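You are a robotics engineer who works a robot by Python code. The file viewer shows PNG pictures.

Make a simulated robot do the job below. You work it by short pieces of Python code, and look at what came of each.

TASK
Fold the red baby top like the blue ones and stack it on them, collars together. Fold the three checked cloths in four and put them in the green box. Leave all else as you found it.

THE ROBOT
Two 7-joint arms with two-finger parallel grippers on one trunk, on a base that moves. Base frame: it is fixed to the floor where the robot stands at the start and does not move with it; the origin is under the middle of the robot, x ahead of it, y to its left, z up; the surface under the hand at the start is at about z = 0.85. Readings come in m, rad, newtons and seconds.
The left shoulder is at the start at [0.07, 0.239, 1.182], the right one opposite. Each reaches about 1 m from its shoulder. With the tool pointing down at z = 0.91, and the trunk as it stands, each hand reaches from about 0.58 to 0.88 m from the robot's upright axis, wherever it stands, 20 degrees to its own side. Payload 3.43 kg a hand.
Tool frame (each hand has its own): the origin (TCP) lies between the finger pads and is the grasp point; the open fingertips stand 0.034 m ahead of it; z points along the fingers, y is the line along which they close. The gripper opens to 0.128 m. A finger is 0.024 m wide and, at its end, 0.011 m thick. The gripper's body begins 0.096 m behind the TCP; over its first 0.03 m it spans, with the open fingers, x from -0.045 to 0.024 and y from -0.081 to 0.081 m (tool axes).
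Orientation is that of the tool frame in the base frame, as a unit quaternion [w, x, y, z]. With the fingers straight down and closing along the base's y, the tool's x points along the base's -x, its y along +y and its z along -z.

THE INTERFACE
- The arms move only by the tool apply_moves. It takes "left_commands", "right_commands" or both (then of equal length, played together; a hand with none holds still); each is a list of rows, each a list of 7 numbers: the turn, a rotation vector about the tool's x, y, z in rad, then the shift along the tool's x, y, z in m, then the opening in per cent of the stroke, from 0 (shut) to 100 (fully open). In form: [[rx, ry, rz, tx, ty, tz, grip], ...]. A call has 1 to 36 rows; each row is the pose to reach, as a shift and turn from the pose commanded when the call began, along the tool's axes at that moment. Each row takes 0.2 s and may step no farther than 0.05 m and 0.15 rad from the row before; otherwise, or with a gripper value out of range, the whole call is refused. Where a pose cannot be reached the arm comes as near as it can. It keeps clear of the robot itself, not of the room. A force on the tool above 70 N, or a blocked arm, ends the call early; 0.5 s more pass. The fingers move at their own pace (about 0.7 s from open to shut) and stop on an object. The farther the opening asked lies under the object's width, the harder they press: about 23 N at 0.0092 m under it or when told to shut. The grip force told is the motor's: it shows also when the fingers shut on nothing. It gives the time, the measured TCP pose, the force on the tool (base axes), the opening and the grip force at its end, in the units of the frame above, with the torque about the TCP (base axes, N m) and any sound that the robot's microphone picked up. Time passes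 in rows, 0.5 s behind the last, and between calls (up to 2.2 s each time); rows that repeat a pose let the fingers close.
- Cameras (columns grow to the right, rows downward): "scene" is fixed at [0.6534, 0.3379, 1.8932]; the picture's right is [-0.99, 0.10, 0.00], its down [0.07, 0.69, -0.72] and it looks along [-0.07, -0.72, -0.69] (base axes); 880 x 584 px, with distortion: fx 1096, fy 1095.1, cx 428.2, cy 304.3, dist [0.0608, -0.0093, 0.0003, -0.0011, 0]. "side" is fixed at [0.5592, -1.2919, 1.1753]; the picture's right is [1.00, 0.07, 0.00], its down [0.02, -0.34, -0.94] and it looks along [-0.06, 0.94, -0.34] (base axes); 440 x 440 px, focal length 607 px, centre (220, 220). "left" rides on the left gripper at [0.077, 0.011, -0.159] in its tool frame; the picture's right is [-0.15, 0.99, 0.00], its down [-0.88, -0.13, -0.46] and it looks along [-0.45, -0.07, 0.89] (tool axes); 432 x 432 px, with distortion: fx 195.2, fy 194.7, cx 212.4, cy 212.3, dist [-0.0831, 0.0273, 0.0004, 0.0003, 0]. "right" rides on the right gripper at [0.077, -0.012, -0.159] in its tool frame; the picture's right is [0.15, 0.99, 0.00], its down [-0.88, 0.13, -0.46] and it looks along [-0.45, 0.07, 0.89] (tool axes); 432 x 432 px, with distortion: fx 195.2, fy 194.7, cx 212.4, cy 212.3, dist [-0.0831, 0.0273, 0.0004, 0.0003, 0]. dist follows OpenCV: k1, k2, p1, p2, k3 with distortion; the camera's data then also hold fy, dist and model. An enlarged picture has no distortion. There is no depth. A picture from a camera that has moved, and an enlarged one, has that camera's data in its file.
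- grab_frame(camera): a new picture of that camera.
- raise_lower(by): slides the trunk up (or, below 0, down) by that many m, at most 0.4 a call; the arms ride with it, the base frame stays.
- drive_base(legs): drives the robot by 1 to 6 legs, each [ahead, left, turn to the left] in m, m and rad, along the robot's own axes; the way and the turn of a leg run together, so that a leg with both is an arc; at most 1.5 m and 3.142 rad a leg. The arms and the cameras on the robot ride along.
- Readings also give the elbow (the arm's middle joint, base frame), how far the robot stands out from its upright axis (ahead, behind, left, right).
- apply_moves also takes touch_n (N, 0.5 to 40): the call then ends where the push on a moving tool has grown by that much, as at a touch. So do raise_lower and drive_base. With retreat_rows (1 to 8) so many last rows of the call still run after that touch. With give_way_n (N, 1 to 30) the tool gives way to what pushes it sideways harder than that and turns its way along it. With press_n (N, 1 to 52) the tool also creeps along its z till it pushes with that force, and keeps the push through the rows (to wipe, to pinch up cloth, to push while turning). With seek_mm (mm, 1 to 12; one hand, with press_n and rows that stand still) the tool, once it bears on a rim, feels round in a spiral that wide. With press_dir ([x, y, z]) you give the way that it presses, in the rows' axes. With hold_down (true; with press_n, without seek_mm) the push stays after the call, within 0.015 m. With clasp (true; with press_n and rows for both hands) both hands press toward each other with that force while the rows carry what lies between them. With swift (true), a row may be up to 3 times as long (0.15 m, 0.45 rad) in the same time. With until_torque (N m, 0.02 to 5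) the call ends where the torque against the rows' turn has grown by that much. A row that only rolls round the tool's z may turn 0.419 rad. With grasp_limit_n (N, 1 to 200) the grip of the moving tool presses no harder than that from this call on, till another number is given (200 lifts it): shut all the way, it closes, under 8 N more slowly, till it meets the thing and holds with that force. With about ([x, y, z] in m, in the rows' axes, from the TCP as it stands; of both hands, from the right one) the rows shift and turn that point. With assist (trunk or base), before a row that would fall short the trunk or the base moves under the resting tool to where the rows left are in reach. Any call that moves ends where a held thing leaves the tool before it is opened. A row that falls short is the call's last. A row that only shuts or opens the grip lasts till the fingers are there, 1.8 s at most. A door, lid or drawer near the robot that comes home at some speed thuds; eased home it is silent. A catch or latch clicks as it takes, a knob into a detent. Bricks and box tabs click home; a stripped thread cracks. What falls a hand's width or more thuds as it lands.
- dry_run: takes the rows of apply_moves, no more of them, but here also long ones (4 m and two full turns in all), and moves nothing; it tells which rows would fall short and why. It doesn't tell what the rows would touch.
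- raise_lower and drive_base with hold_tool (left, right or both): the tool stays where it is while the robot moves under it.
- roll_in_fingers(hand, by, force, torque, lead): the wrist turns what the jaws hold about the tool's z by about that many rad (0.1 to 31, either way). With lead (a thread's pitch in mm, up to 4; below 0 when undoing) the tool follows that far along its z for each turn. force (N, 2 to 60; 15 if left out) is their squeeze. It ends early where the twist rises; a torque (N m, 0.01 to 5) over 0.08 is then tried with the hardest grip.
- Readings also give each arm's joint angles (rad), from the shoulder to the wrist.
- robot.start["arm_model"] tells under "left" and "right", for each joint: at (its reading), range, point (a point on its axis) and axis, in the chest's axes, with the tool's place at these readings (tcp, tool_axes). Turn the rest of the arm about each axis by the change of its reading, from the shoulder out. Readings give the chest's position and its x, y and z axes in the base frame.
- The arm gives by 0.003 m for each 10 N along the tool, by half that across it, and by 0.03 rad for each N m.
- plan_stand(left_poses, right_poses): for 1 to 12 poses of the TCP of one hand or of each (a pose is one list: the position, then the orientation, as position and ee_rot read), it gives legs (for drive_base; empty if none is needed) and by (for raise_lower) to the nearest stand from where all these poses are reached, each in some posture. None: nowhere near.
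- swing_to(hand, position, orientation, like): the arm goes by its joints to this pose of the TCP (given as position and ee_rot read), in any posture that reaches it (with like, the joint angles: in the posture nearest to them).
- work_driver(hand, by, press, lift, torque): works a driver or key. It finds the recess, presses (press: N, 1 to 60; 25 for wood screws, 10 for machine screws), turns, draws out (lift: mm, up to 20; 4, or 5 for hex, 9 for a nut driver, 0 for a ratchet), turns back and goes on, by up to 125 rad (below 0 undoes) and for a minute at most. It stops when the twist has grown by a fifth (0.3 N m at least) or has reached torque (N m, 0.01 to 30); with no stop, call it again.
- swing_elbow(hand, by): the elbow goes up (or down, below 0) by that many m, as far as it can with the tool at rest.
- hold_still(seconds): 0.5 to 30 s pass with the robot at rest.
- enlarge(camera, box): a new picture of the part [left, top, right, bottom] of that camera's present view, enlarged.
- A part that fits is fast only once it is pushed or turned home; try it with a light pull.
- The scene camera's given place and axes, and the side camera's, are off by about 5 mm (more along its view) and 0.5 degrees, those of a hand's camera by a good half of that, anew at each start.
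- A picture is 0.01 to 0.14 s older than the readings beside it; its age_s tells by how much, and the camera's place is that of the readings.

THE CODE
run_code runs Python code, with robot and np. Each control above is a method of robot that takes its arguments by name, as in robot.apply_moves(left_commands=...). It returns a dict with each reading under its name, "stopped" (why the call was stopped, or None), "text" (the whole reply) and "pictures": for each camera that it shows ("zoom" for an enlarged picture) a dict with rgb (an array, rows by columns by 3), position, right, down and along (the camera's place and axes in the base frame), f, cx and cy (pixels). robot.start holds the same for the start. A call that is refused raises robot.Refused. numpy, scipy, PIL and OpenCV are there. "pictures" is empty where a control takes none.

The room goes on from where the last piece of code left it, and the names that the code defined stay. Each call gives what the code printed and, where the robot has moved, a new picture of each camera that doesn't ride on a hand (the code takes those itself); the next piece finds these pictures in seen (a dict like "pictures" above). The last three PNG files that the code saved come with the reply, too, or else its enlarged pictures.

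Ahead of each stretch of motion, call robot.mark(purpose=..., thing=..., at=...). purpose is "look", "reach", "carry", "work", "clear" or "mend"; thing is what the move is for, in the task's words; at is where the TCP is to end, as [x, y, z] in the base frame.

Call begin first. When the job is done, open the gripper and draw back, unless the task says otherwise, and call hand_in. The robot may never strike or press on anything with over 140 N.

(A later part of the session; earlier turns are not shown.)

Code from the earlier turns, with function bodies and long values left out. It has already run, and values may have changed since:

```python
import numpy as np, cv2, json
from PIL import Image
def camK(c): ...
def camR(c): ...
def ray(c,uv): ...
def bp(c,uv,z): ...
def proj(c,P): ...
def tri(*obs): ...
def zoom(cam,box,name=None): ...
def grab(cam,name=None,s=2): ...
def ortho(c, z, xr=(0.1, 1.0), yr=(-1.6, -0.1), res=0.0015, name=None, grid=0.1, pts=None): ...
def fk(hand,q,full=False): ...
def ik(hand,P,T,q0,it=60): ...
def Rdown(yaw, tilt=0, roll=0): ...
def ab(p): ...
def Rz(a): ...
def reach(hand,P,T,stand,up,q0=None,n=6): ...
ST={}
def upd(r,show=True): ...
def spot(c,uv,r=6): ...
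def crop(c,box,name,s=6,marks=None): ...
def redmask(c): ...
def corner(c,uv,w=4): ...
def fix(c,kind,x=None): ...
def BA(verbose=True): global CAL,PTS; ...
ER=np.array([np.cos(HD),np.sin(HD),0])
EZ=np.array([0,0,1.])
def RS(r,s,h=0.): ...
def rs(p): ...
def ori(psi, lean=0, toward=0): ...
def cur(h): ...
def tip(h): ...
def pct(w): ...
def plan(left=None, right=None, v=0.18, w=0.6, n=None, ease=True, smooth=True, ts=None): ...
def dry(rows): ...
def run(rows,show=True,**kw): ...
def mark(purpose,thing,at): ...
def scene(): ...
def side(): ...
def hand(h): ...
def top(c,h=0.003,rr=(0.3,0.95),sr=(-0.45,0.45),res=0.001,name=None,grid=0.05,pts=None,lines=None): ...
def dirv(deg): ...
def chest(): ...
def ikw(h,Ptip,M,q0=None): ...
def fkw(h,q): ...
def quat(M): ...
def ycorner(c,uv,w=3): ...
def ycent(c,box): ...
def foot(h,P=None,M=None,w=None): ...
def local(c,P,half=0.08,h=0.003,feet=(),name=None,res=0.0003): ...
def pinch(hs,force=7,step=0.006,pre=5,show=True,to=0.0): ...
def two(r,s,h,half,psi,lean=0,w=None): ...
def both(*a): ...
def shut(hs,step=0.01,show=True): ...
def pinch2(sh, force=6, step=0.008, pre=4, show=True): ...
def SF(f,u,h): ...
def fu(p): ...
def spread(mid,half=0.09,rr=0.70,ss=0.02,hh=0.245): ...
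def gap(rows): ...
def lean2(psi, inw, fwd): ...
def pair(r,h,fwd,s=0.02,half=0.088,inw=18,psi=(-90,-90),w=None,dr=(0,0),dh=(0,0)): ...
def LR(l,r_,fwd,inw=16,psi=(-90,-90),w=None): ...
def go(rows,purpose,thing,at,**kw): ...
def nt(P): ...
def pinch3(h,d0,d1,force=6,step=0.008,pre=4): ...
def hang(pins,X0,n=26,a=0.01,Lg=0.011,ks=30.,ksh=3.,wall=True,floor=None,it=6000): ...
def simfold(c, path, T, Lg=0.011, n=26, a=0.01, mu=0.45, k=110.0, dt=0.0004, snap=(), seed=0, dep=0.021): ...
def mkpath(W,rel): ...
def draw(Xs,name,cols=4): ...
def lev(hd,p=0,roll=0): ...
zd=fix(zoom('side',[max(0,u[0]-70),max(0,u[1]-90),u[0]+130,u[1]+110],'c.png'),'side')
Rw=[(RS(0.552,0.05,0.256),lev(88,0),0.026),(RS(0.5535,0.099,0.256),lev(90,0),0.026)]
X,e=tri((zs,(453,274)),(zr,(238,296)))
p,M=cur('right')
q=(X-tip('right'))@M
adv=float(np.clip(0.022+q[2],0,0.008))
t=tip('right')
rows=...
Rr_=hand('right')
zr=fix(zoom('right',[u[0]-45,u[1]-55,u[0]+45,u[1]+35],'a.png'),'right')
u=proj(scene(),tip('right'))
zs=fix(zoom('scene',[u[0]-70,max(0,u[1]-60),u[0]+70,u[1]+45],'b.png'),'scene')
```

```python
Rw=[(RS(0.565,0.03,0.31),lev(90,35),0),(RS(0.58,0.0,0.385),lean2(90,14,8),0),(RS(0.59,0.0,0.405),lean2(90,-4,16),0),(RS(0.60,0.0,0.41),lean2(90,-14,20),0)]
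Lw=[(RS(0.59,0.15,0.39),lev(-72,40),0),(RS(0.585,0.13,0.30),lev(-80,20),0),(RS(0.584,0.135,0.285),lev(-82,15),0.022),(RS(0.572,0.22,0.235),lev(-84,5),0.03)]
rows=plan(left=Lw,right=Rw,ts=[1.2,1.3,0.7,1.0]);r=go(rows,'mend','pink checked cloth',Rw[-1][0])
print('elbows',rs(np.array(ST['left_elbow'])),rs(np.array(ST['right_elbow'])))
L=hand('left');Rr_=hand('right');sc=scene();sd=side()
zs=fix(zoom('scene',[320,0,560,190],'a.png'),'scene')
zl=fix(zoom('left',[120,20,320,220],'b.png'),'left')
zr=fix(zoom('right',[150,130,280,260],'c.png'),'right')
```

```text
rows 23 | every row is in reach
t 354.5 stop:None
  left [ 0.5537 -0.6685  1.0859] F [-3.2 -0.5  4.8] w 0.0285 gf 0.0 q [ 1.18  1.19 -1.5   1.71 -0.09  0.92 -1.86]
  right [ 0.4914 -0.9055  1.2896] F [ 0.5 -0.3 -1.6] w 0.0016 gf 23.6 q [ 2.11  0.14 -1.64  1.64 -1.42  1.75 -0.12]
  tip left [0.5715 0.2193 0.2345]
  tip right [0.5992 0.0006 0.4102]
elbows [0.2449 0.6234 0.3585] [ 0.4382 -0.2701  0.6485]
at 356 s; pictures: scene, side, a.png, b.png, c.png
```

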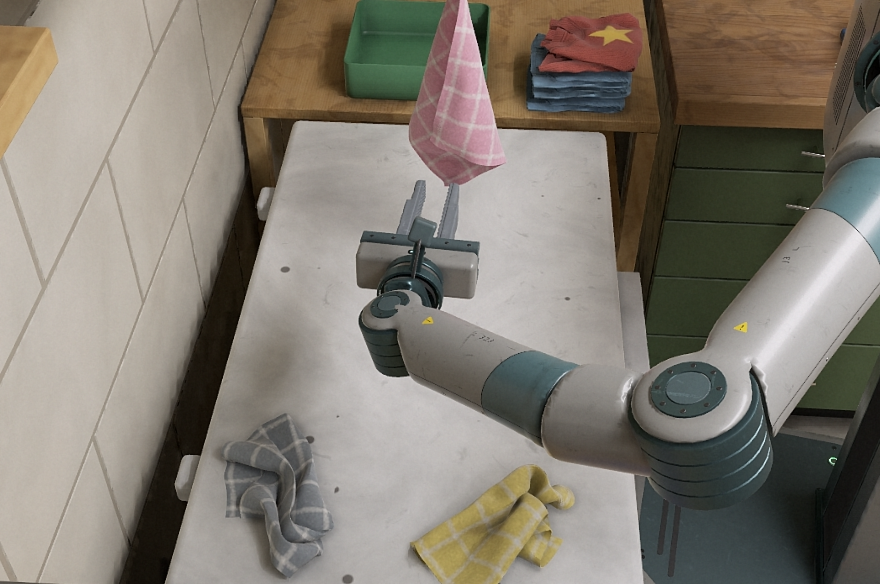

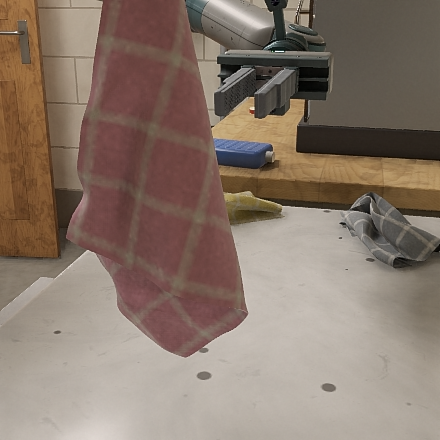

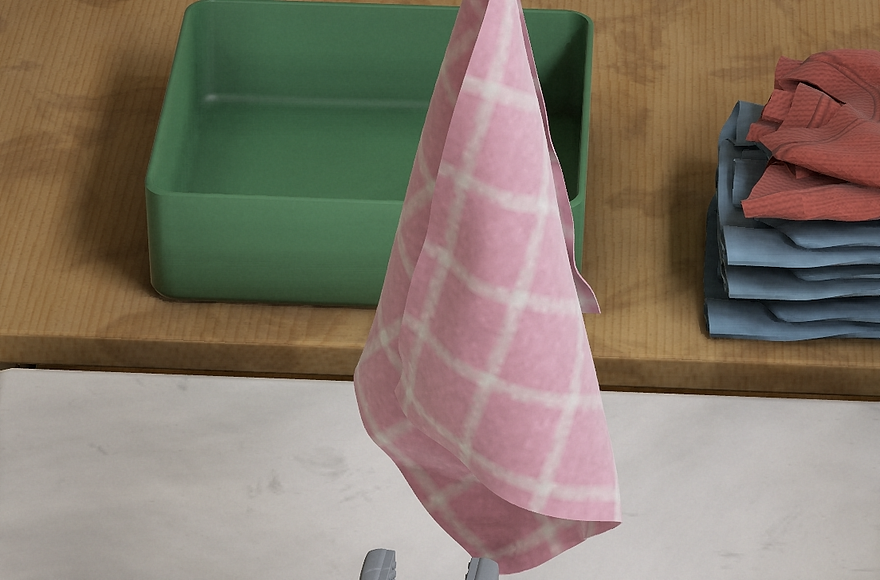

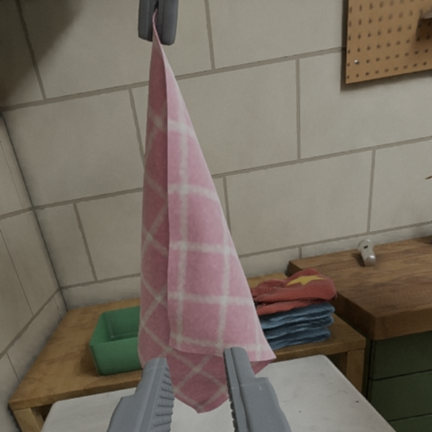

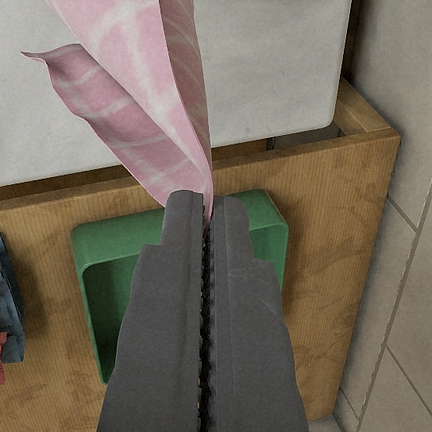

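```python
zr=fix(zoom('right',[130,50,290,210],'c.png'),'right');Image.open('c.png').resize((864,864),Image.LANCZOS).save('c.png')
zl=fix(zoom('left',[165,100,265,220],'b.png'),'left');im=Image.open('b.png');im.resize((im.width*2,im.height*2),Image.LANCZOS).save('b.png')
zs=fix(zoom('scene',[380,60,540,190],'a.png'),'scene')
```

```text
at 359 s; pictures: c.png, b.png, a.png
```

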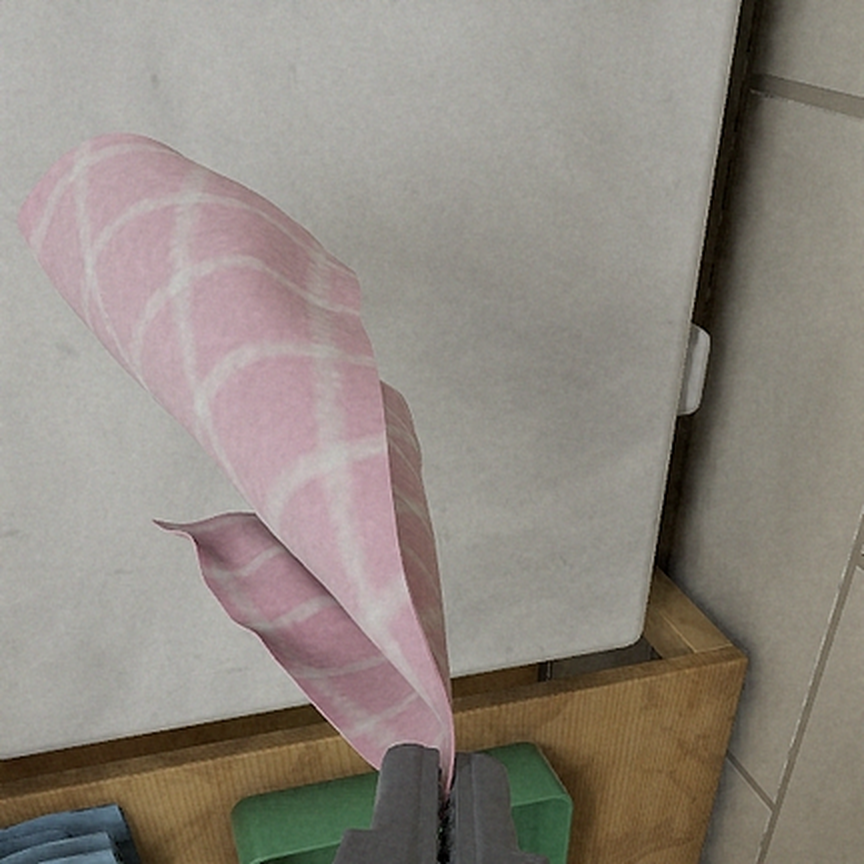

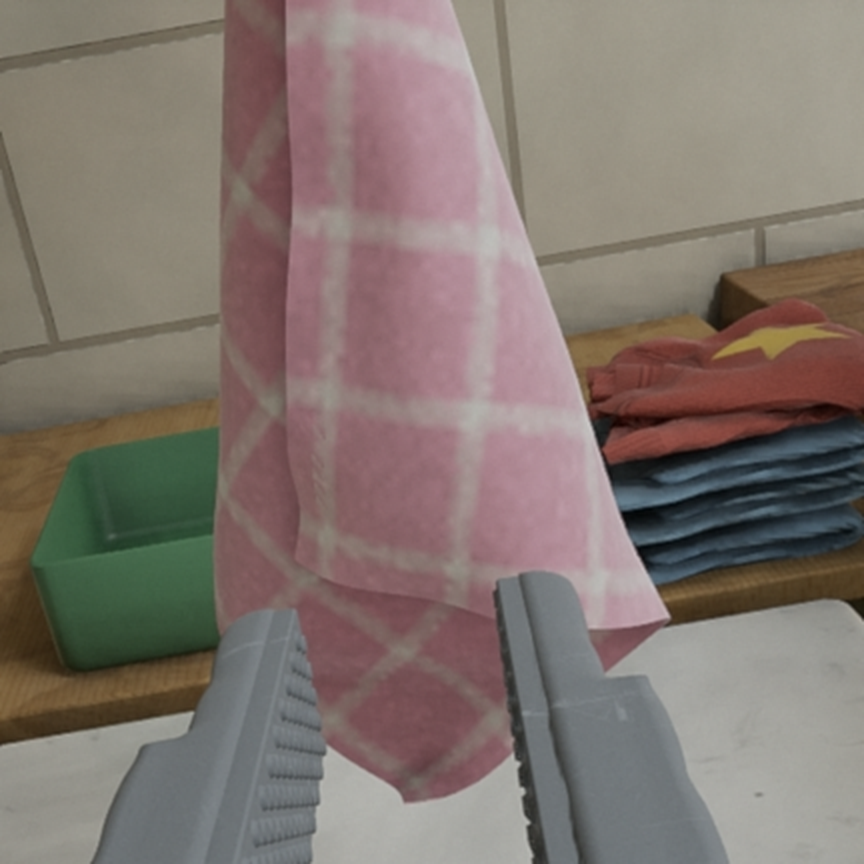

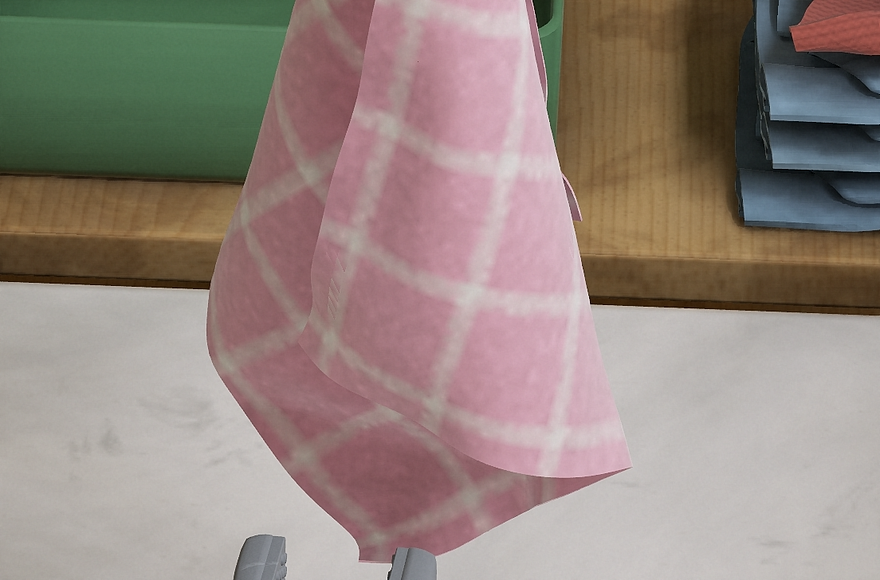

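```python
h2=lambda p:np.array(p)/2
for nm,a,b,c in [('C',(297,562),(298,345),(357,275)),('x1',(327,548),(329,347),(318,262)),('x2',(458,571),(434,412),(194,172)),('e1',(287,395),(321,230),(361,310))]:
    X,e=tri((zl,h2(a)),(zs,b),(zr,h2(c)));print(nm,rs(X),e)
X,e=tri((zl,h2((403,652))),(zs,(392,412)));print('mid panel',rs(X),e)
X,e=tri((zl,h2((272,410))),(zs,(310,170)));print('mid panel',rs(X),e)
```

```text
C [0.6283 0.0511 0.1878] [0.0018, 0.0019, 0.003]
x1 [0.6166 0.0544 0.1915] [0.0013, 0.0016, 0.0005]
x2 [0.5785 0.0733 0.1883] [0.002, 0.0022, 0.0019]
e1 [0.6205 0.0514 0.2322] [0.0022, 0.0031, 0.0015]
mid panel [0.6068 0.0162 0.1412] [0.0006, 0.0006]
mid panel [0.6353 0.0077 0.2193] [0.0002, 0.0002]
at 359 s; pictures: none, as the robot has not moved
```

```python
M1=cur('right')[1]
Rw=[(RS(0.62,0.025,0.435),Rz(np.radians(58))@M1,0),(RS(0.635,0.05,0.445),Rz(np.radians(115))@M1,0)]
Lw=[(RS(0.571,0.17,0.233),lev(-85,2),0.032),(RS(0.570,0.125,0.232),lev(-85,0),0.032)]
rows=plan(left=Lw,right=Rw,ts=[1.5,1.5]);r=go(rows,'reach','pink checked cloth',RS(0.578,0.03,0.232))
L=hand('left');Rr_=hand('right');sc=scene();sd=side();P=RS(0.578,0.055,0.225)
u=proj(L,P);zl=fix(zoom('left',[u[0]-50,u[1]-60,u[0]+50,u[1]+40],'b.png'),'left')
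u=proj(sc,P);zs=fix(zoom('scene',[u[0]-80,max(0,u[1]-60),u[0]+80,u[1]+50],'a.png'),'scene')
u=proj(Rr_,P);print(u);zr=fix(zoom('right',[u[0]-60,max(0,u[1]-60),u[0]+60,u[1]+60],'c.png'),'right')
```

```text
rows 17 | every row is in reach
t 363.0 stop:None
  left [ 0.5215 -0.7574  1.0805] F [-2.9 -0.1  5.1] w 0.0312 gf 0.1 q [ 1.11  1.05 -1.47  1.79 -0.03  0.75 -1.93]
  right [ 0.5428 -0.8952  1.3242] F [-0.8 -0.8 -0.7] w 0.0016 gf 23.2 q [ 1.84  0.3  -1.27  1.41 -1.27  1.56 -2.35]
  tip left [0.5698 0.1246 0.232 ]
  tip right [0.6349 0.0494 0.4448]
[194.0946  98.7591]
at 364 s; pictures: scene, side, b.png, a.png, c.png
```

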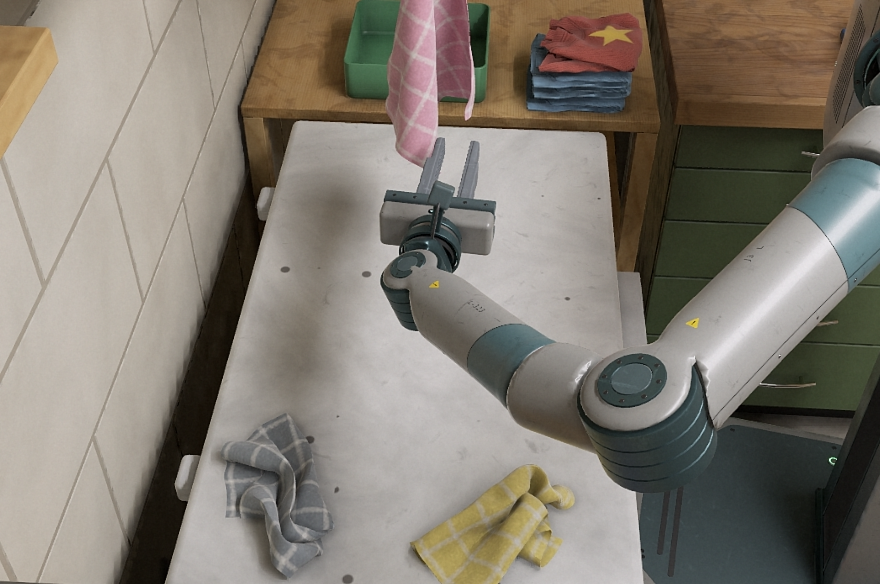

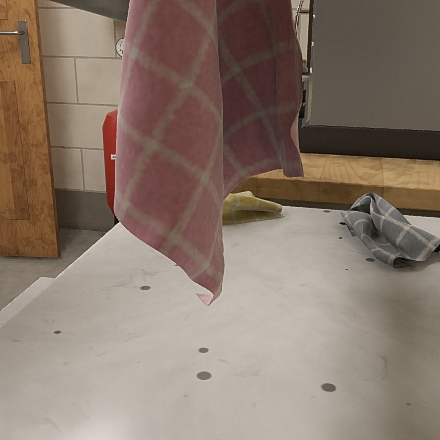

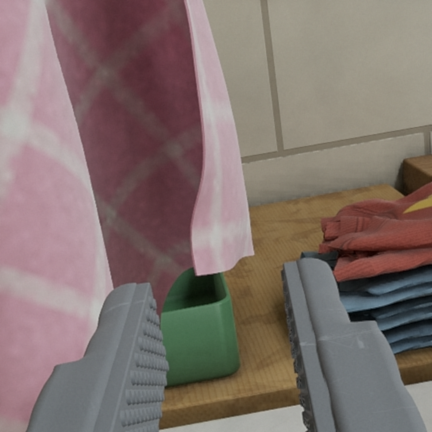

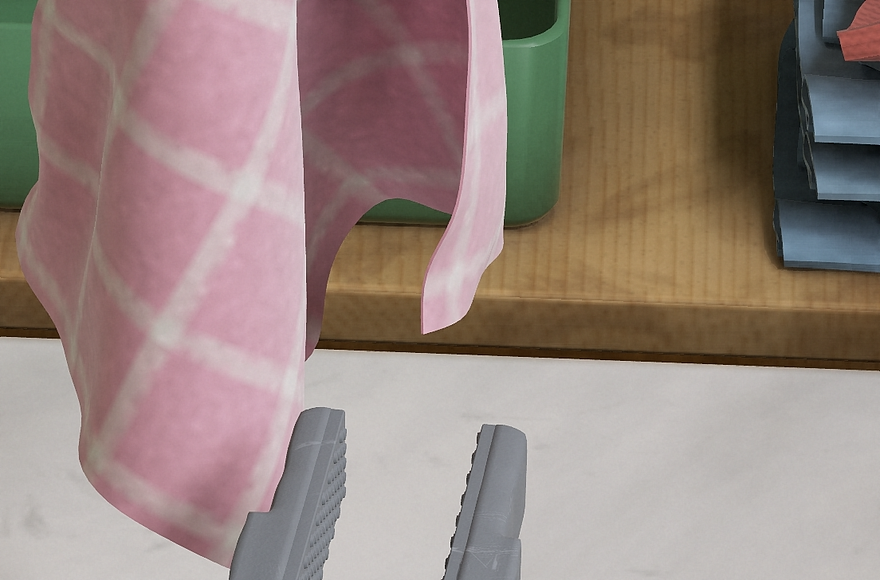

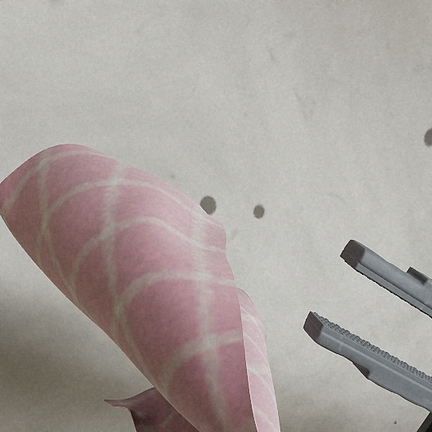

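```python
X,e=tri((zl,(197,275)),(zs,(423,334)),(zr,(226,231)));print(rs(X),e)
X2,e=tri((zl,(224,271)),(zs,(462,317)));print(rs(X2),e)
X3,e=tri((zl,(253,255)),(zs,(501,251)));print(rs(X3),e)
dv=dirv(-92);Pg=X+0.024*dv+0.010*EZ-0.003*ER
rows=plan(left=[(Pg-0.04*dv-0.002*ER,lev(-90,0),0.030),(Pg,lev(-92,0),0.030)],ts=[0.7,0.7]);r=go(rows,'reach','pink checked cloth',Pg)
L=hand('left');u=proj(L,tip('left'));zl=fix(zoom('left',[u[0]-45,u[1]-55,u[0]+45,u[1]+35],'b.png'),'left')
u=proj(sc,Pg);zs=fix(zoom('scene',[u[0]-70,max(0,u[1]-50),u[0]+70,u[1]+50],'a.png'),'scene')
```

```text
[0.5816 0.0607 0.2235] [0.0036, 0.0005, 0.0038]
[0.5769 0.0452 0.2191] [0.0014, 0.0014]
[0.5734 0.0041 0.2116] [0.0017, 0.0017]
rows 9 | every row is in reach
t 368.6 stop:None
  left [ 0.5034 -0.8439  1.0821] F [-1.8  0.3  5.3] w 0.0312 gf 0.0 q [ 1.18  0.86 -1.52  1.72 -0.07  0.74 -1.87]
  right [ 0.5427 -0.8954  1.3243] F [-1.  -0.2 -1. ] w 0.0016 gf 22.8 q [ 1.86  0.3  -1.29  1.41 -1.25  1.54 -2.36]
  tip left [0.5773 0.0368 0.2335]
at 369 s; pictures: scene, side, b.png, a.png
```

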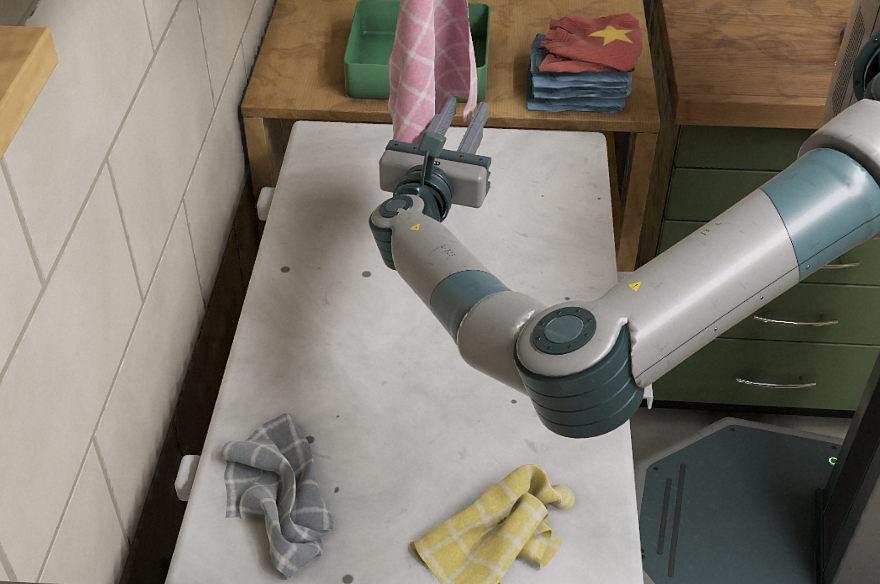

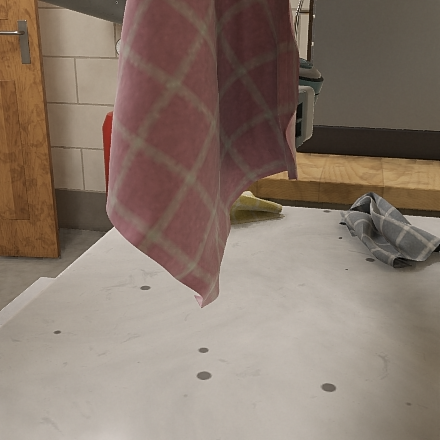

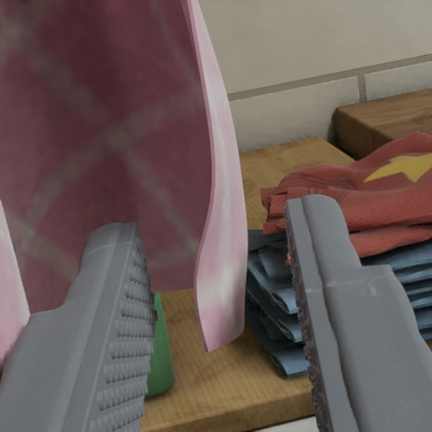

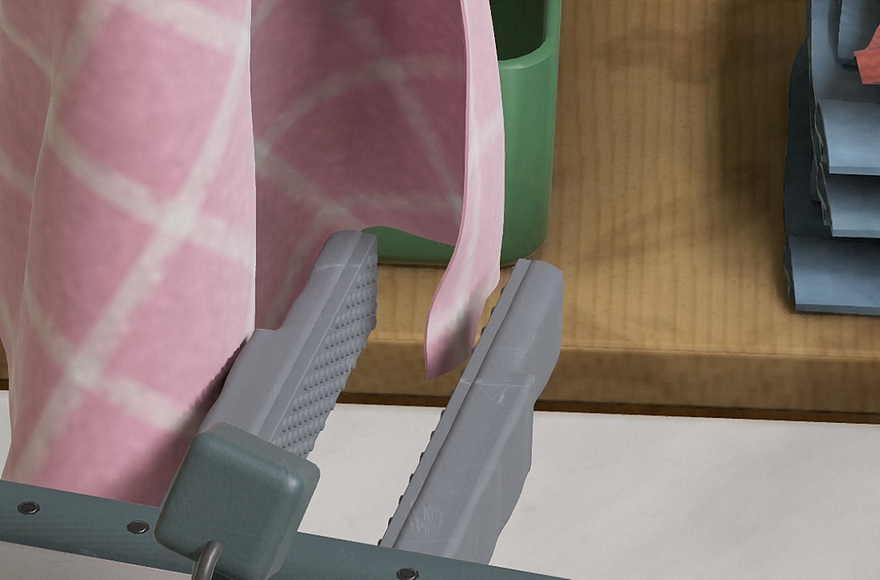

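```python
t=tip('left');M=cur('left')[1]
rows=plan(left=[(t-0.001*ER,None,0.024),(t-0.002*ER+0.001*M[:,2],None,0.0),(t-0.002*ER+0.001*M[:,2],None,0.0)],ts=[0.3,0.4,0.3],ease=False);r=run(rows)
assert ST['left_gripper_width']>0.001
M2=cur('right')[1]
Rw=[(RS(0.61,0.0,0.41),lean2(165,20,4),0),(RS(0.56,-0.055,0.335),lean2(115,20,4),0),(RS(0.52,-0.090,0.275),lean2(90,20,4),0)]
Lw=[(RS(0.57,0.085,0.245),lev(-88,22),0),(RS(0.545,0.125,0.265),lev(-88,52),0),(RS(0.52,0.128,0.275),lean2(-90,-13,4),0)]
rows=plan(left=Lw,right=Rw,ts=[1.2,1.1,1.1]);print(gap(rows).round(3))
r=go(rows,'work','pink checked cloth',RS(0.52,0.02,0.275))
print('elbows',rs(np.array(ST['left_elbow'])),rs(np.array(ST['right_elbow'])))
L=hand('left');Rr_=hand('right')
im=np.hstack([L['rgb'],Rr_['rgb']]);Image.fromarray(im).resize((1728,864),Image.LANCZOS).save('b.png')
```

```text
t 373.0 stop:None
  left [ 0.5014 -0.8443  1.0821] F [-1.9 -0.1  5.8] w 0.0020 gf 23.1 q [ 1.17  0.86 -1.52  1.73 -0.07  0.74 -1.88]
  right [ 0.5427 -0.8952  1.3242] F [-0.9 -0.2 -1. ] w 0.0016 gf 23.2 q [ 1.86  0.3  -1.29  1.41 -1.25  1.54 -2.36]
  tip left [0.5755 0.0358 0.2336]
[0.218 0.214 0.209 0.204 0.199 0.194 0.191 0.188 0.185 0.184 0.186 0.189
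 0.193 0.197 0.201 0.205 0.21  0.214 0.217 0.218]
rows 20 | every row is in reach
t 378.6 stop:None
  left [ 0.4676 -0.7632  1.1569] F [-0.1 -0.1  0.4] w 0.0020 gf 22.9 q [ 2.29  0.64 -2.2   2.1  -1.11  0.95 -0.39]
  right [ 0.3889 -0.9859  1.1549] F [-0.6  0.1 -0.3] w 0.0016 gf 23.0 q [ 1.81  0.74 -1.59  2.1  -1.34  1.25 -0.21]
  tip left [0.5201 0.1274 0.2754]
  tip right [ 0.5197 -0.0894  0.2746]
elbows [0.3511 0.472  0.6525] [ 0.398  -0.5057  0.5105]
at 379 s; pictures: scene, side, b.png
```

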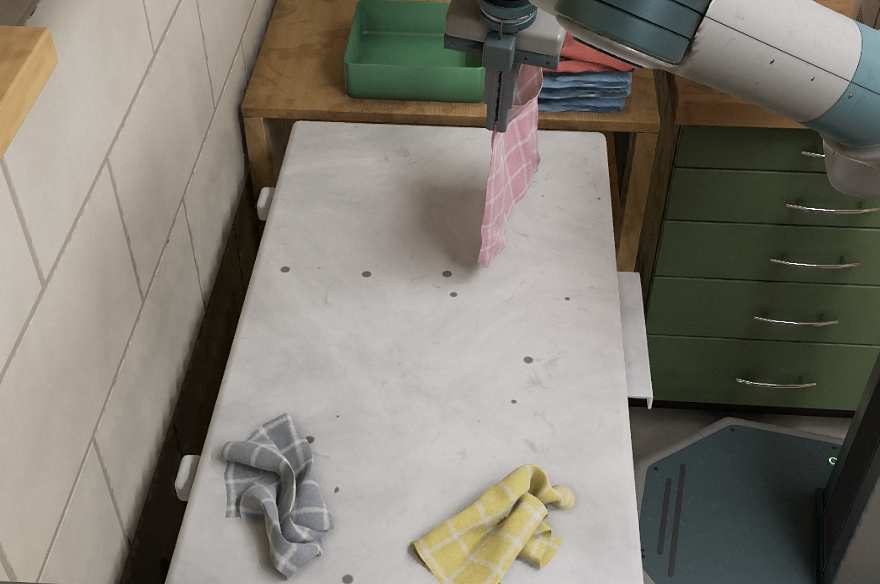

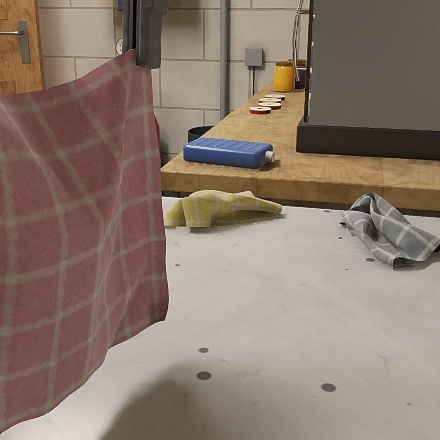

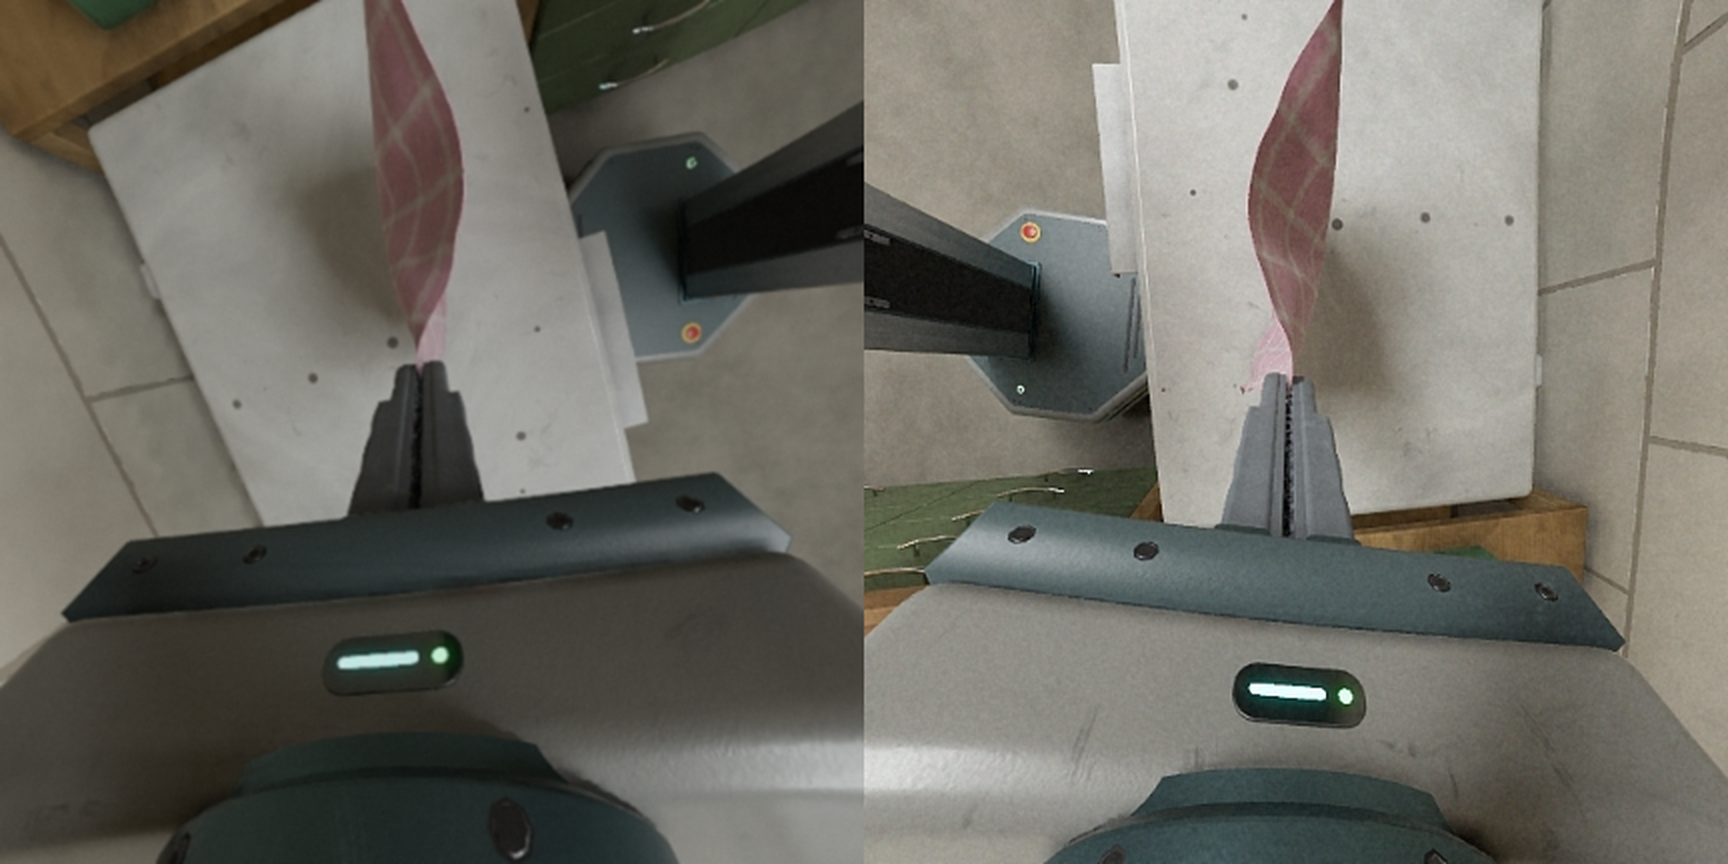

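```python
def PP(r,h,fwd,half=0.112,s=0.019,w=None,inw=(13,20),dr=(0,0),dh=(0,0),psi=(-90,90)):
    return (RS(r+dr[0],s+half,h+dh[0]),lean2(psi[0],-inw[0],fwd),w),(RS(r+dr[1],s-half,h+dh[1]),lean2(psi[1],inw[1],fwd),w)
rows=plan(**both(PP(0.527,0.243,2),PP(0.56,0.208,0),PP(0.625,0.150,-3),PP(0.69,0.092,-3)),ts=[0.5,0.5,0.8,0.9])
r=go(rows,'work','pink checked cloth',RS(0.69,0.019,0.092))
L=hand('left');Rr_=hand('right')
top(L,0.002,(0.46,0.72),(-0.16,0.2),0.0005,name='a.png',grid=0.02)
top(Rr_,0.002,(0.46,0.72),(-0.16,0.2),0.0005,name='b.png',grid=0.02)
```

```text
rows 15 | every row is in reach
t 382.9 stop:None
  left [ 0.6333 -0.8161  0.9734] F [-0.3 -0.5  0.9] w 0.0020 gf 23.3 q [ 1.76  0.45 -2.13  1.38 -1.07  1.01 -0.85]
  right [ 0.5515 -1.0477  0.9724] F [-1.5 -0.5  0.2] w 0.0016 gf 22.8 q [ 1.49  0.51 -1.66  1.38 -1.34  1.2  -0.76]
  tip left [0.6902 0.1324 0.0918]
  tip right [ 0.6899 -0.0939  0.092 ]
at 383 s; pictures: scene, side, a.png, b.png
```

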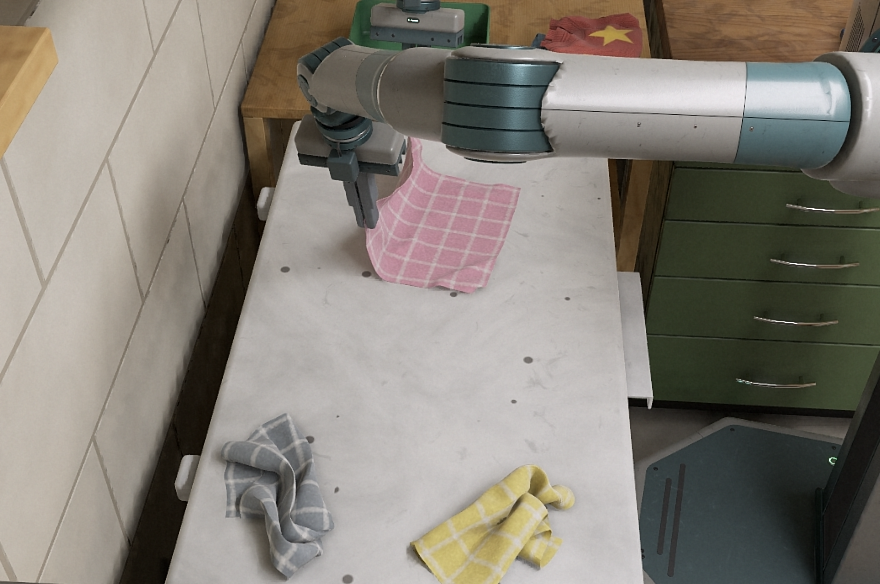

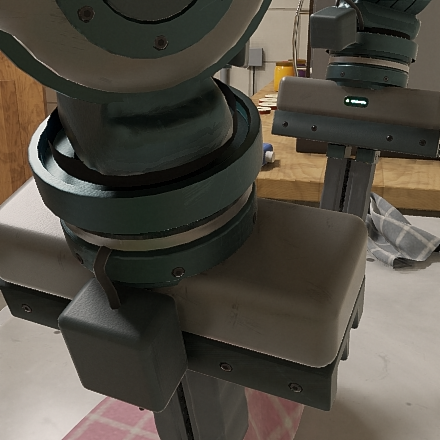

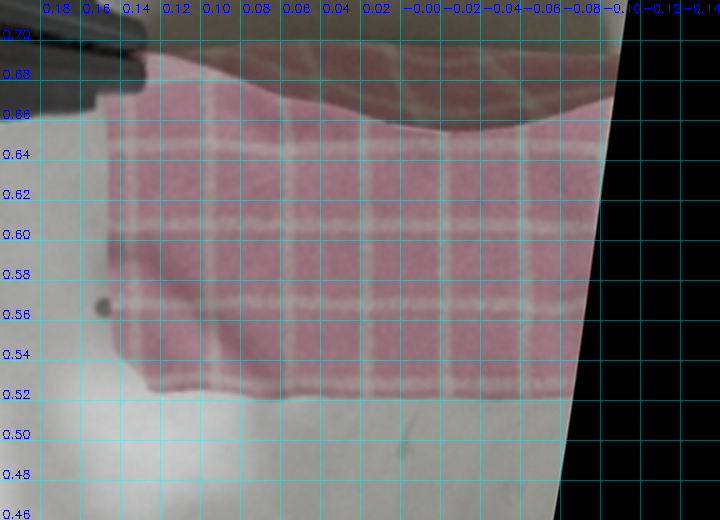

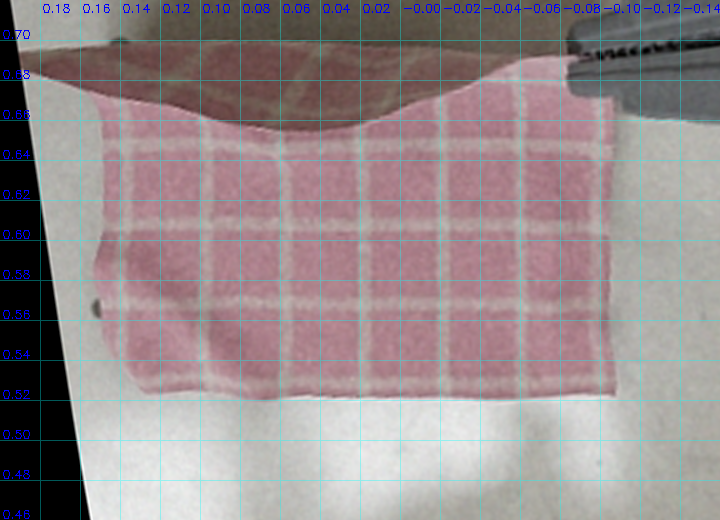

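```python
k=dict(half=0.1145,s=0.0195)
rows=plan(**both(PP(0.655,0.099,8,**k),PP(0.607,0.086,22,**k),PP(0.568,0.057,34,**k),PP(0.547,0.029,41,**k),PP(0.541,0.017,42,**k)),ts=[0.6,0.6,0.6,0.5,0.5])
r=go(rows,'work','pink checked cloth',RS(0.541,0.019,0.017))
print('elbows',rs(np.array(ST['left_elbow'])),rs(np.array(ST['right_elbow'])))
L=hand('left');Rr_=hand('right')
top(L,0.004,(0.46,0.72),(-0.16,0.2),0.0005,name='a.png',grid=0.02)
top(Rr_,0.004,(0.46,0.72),(-0.16,0.2),0.0005,name='b.png',grid=0.02)
```

```text
rows 16 | left hand would fall short: row 13, 14, 15, 16 (row 13: joint 5 at its end (1 is at the shoulder); short by 0.006 m and 0.017 rad; another posture of the arm reaches the last pose; with assist the robot looks for a place from which the rows are in reach)
right hand would fall short: row 13, 14, 15, 16 (row 13: joint 5 at its end (1 is at the shoulder); short by 0.006 m and 0.017 rad; another posture of the arm reaches the last pose; with assist the robot looks for a place from which the rows are in reach)
Traceback (most recent call last):
  File "code139", line 3, in <module>
    r=go(rows,'work','pink checked cloth',RS(0.541,0.019,0.017))
  File "code86", line 4, in go
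    if 'every row' not in d['text']: raise Exception('not in reach')
                                     ^^^^^^^^^^^^^^^^^^^^^^^^^^^^^^^
Exception: not in reach
at 383 s; pictures: scene, side
```

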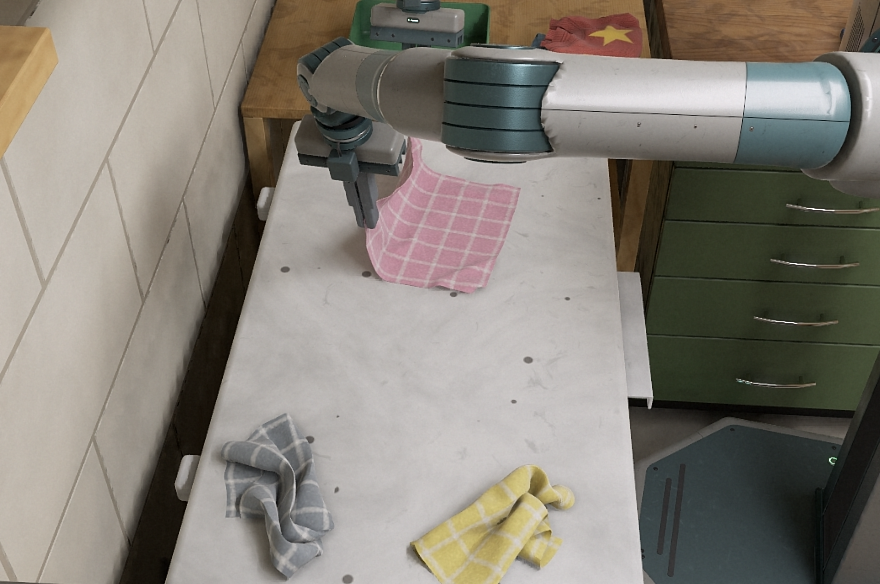

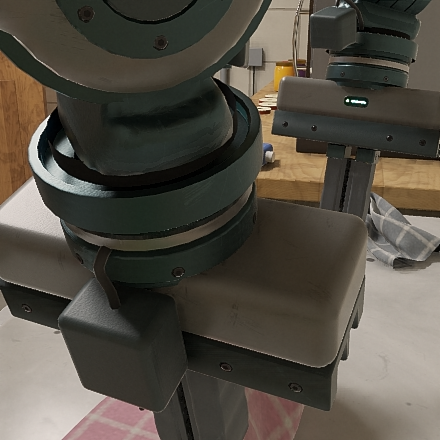

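```python
rows=plan(**both(PP(0.655,0.099,7,**k),PP(0.607,0.086,18,**k),PP(0.568,0.057,27,**k),PP(0.547,0.029,31,**k),PP(0.541,0.017,32,**k)),ts=[0.6,0.6,0.6,0.5,0.5])
r=go(rows,'work','pink checked cloth',RS(0.541,0.019,0.017))
print('elbows',rs(np.array(ST['left_elbow'])),rs(np.array(ST['right_elbow'])))
L=hand('left');Rr_=hand('right')
top(L,0.004,(0.46,0.72),(-0.16,0.2),0.0005,name='a.png',grid=0.02)
top(Rr_,0.004,(0.46,0.72),(-0.16,0.2),0.0005,name='b.png',grid=0.02)
```

```text
rows 16 | every row is in reach
t 386.5 stop:None
  left [ 0.4746 -0.7591  0.8944] F [-0.2 -0.2  0.4] w 0.0020 gf 22.9 q [ 1.46  0.73 -2.08  2.31 -2.7   1.13  0.37]
  right [ 0.3927 -0.9929  0.8937] F [ 1.3  0.  -0.9] w 0.0016 gf 22.6 q [ 1.24  0.76 -1.82  2.28 -2.72  1.1   0.25]
  tip left [0.5409 0.1341 0.0178]
  tip right [ 0.5409 -0.0952  0.0183]
elbows [0.4028 0.5029 0.3745] [ 0.3814 -0.5126  0.3126]
at 386 s; pictures: scene, side, a.png, b.png
```

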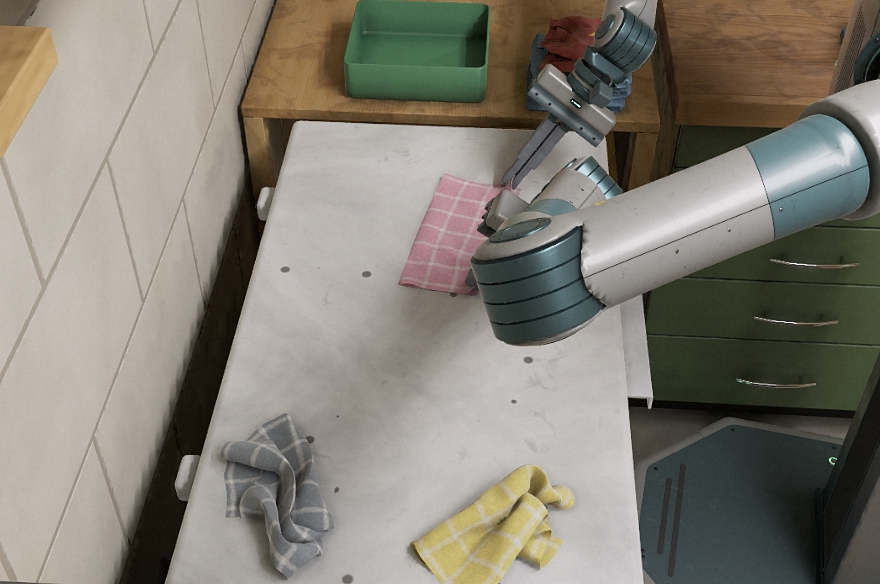

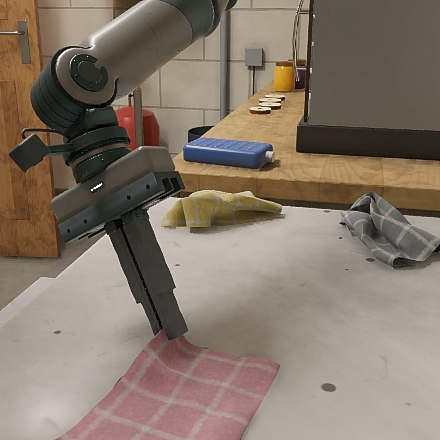

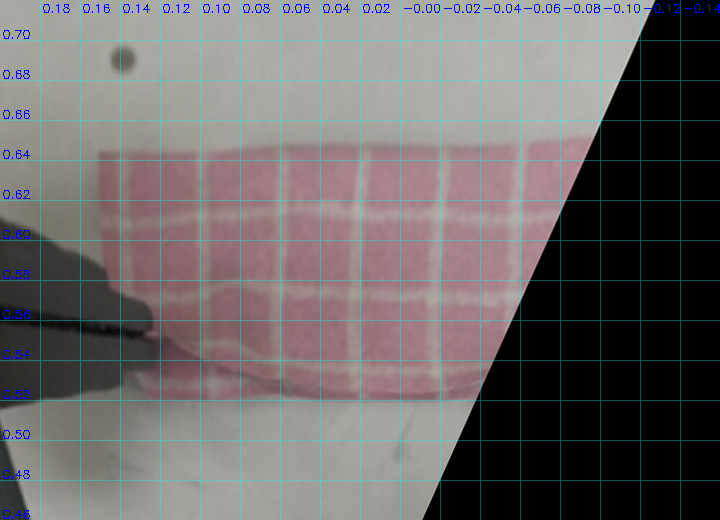

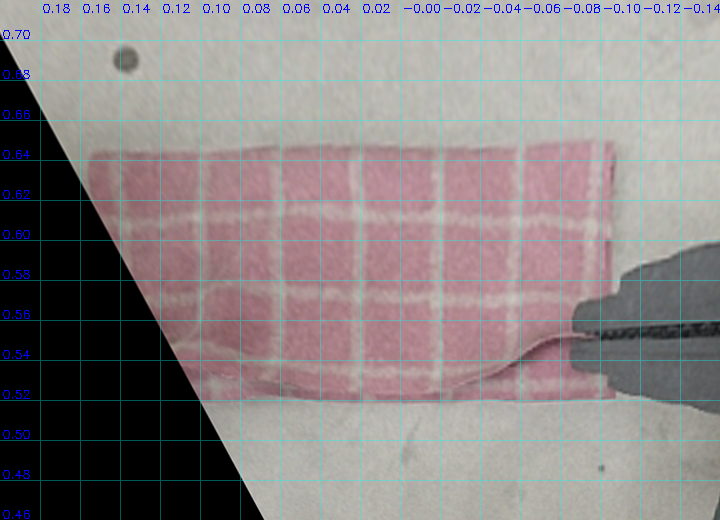

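```python
a=PP(0.538,0.021,30,w=0.018,**k);b=PP(0.505,0.045,24,w=0.02,**k)
Lw=[a[0],b[0],(RS(0.57,0.10,0.08),lean2(-40,-6,8),0.04),(RS(0.632,0.022,0.045),ori(0),0.05),(RS(0.633,0.022,0.022),ori(0),0.05)]
Rw=[a[1],b[1],(RS(0.49,-0.06,0.08),lean2(135,10,22),0.04),(RS(0.495,0.015,0.09),lean2(178,0,24),0.06),(RS(0.50,0.022,0.085),lean2(180,0,25),0.06)]
rows=plan(left=Lw,right=Rw,ts=[0.6,0.6,1.5,1.4,0.5]);r=go(rows,'reach','pink checked cloth',RS(0.633,0.022,0.004))
L=hand('left');Rr_=hand('right')
top(L,0.004,(0.46,0.72),(-0.16,0.2),0.0005,name='a.png',grid=0.02)
top(Rr_,0.004,(0.46,0.72),(-0.16,0.2),0.0005,name='b.png',grid=0.02)
```

```text
rows 25 | every row is in reach
t 391.8 stop:None
  left [ 0.5386 -0.9075  0.9043] F [-0.5  0.1 -1. ] w 0.0507 gf 0.0 q [ 1.49  0.26 -1.82  1.47 -1.63  1.3   1.23]
  right [ 0.401  -0.8587  0.9641] F [ 0.8  0.5 -1.3] w 0.0612 gf 0.1 q [ 1.77  0.09 -2.07  2.17 -2.07  1.31 -0.92]
  tip left [0.6327 0.0226 0.0218]
  tip right [0.5009 0.0227 0.0847]
at 392 s; pictures: scene, side, a.png, b.png
```

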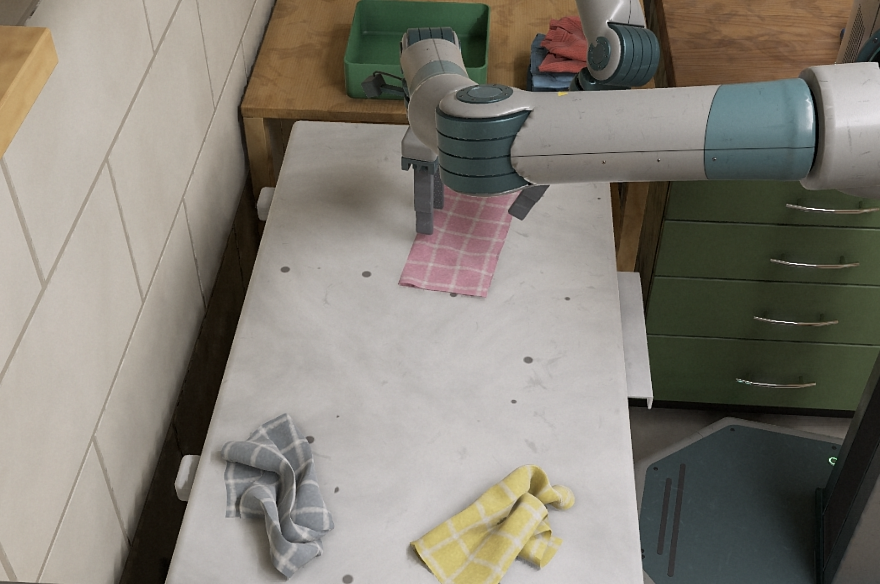

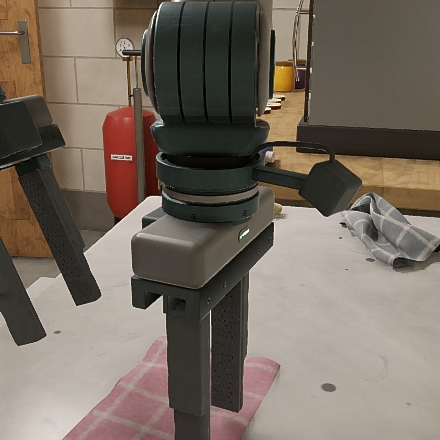

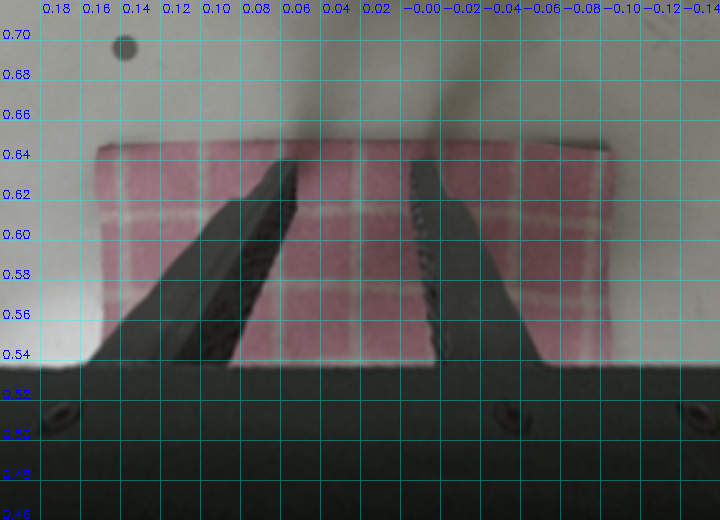

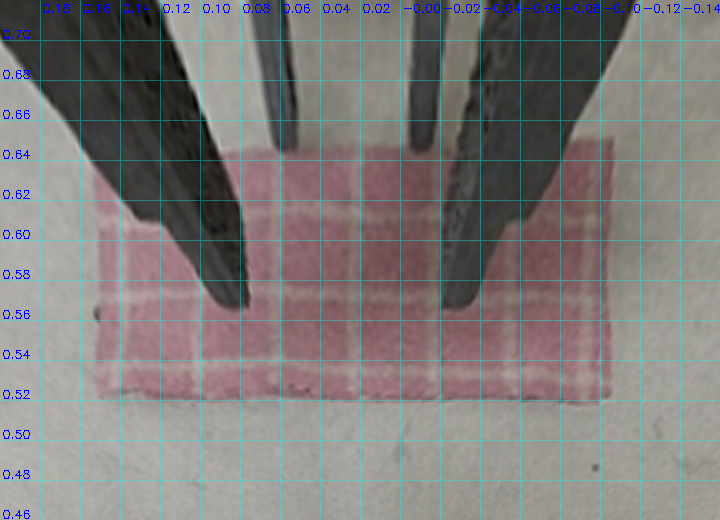

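```python
rows=plan(left=[(RS(0.637,0.0222,0.010),ori(0),0.05)],ts=[0.4],ease=False);r=run(rows,show=False)
r=pinch2({'left':-0.004*EZ},force=7,step=0.008,pre=3)
assert ST['left_gripper_width']>0.001
s0=rs(tip('left'))[1]
rows=plan(left=[(RS(0.630,s0,0.045),lean2(0,0,-4),0)],ts=[1.0]);r=go(rows,'work','pink checked cloth',RS(0.63,s0,0.045))
L=hand('left');Rr_=hand('right')
u=proj(Rr_,RS(0.57,0.022,0.02));zr=fix(zoom('right',[u[0]-100,u[1]-100,u[0]+100,u[1]+100],'a.png'),'right');Image.open('a.png').resize((864,864),Image.LANCZOS).save('a.png')
u=proj(sc,RS(0.58,0.03,0.02));zs=fix(zoom('scene',[u[0]-80,u[1]-55,u[0]+80,u[1]+60],'b.png'),'scene')
zd=fix(zoom('side',[40,250,290,440],'c.png'),'side')
```

```text
t 400.9 stop:None
  left [ 0.5424 -0.9096  0.8855] F [0.6 0.4 6.5] w 0.0031 gf 3.0 q [ 1.46  0.24 -1.82  1.43 -1.65  1.28  1.22]
  right [ 0.4006 -0.8586  0.9641] F [ 0.5  0.  -1.5] w 0.0612 gf 0.0 q [ 1.77  0.09 -2.07  2.17 -2.07  1.3  -0.92]
  tip left [0.6372 0.0218 0.003 ]
rows 7 | every row is in reach
t 402.6 stop:None
  left [ 0.538  -0.9077  0.9235] F [ 0.1 -0.5 -0.7] w 0.0020 gf 23.3 q [ 1.5   0.25 -1.78  1.42 -1.54  1.36  1.17]
  right [ 0.4007 -0.8587  0.9642] F [ 0.3  0.1 -1.4] w 0.0612 gf 0.0 q [ 1.77  0.09 -2.07  2.17 -2.07  1.31 -0.92]
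  tip left [0.6298 0.022  0.0411]
at 403 s; pictures: scene, side, a.png, b.png, c.png
```

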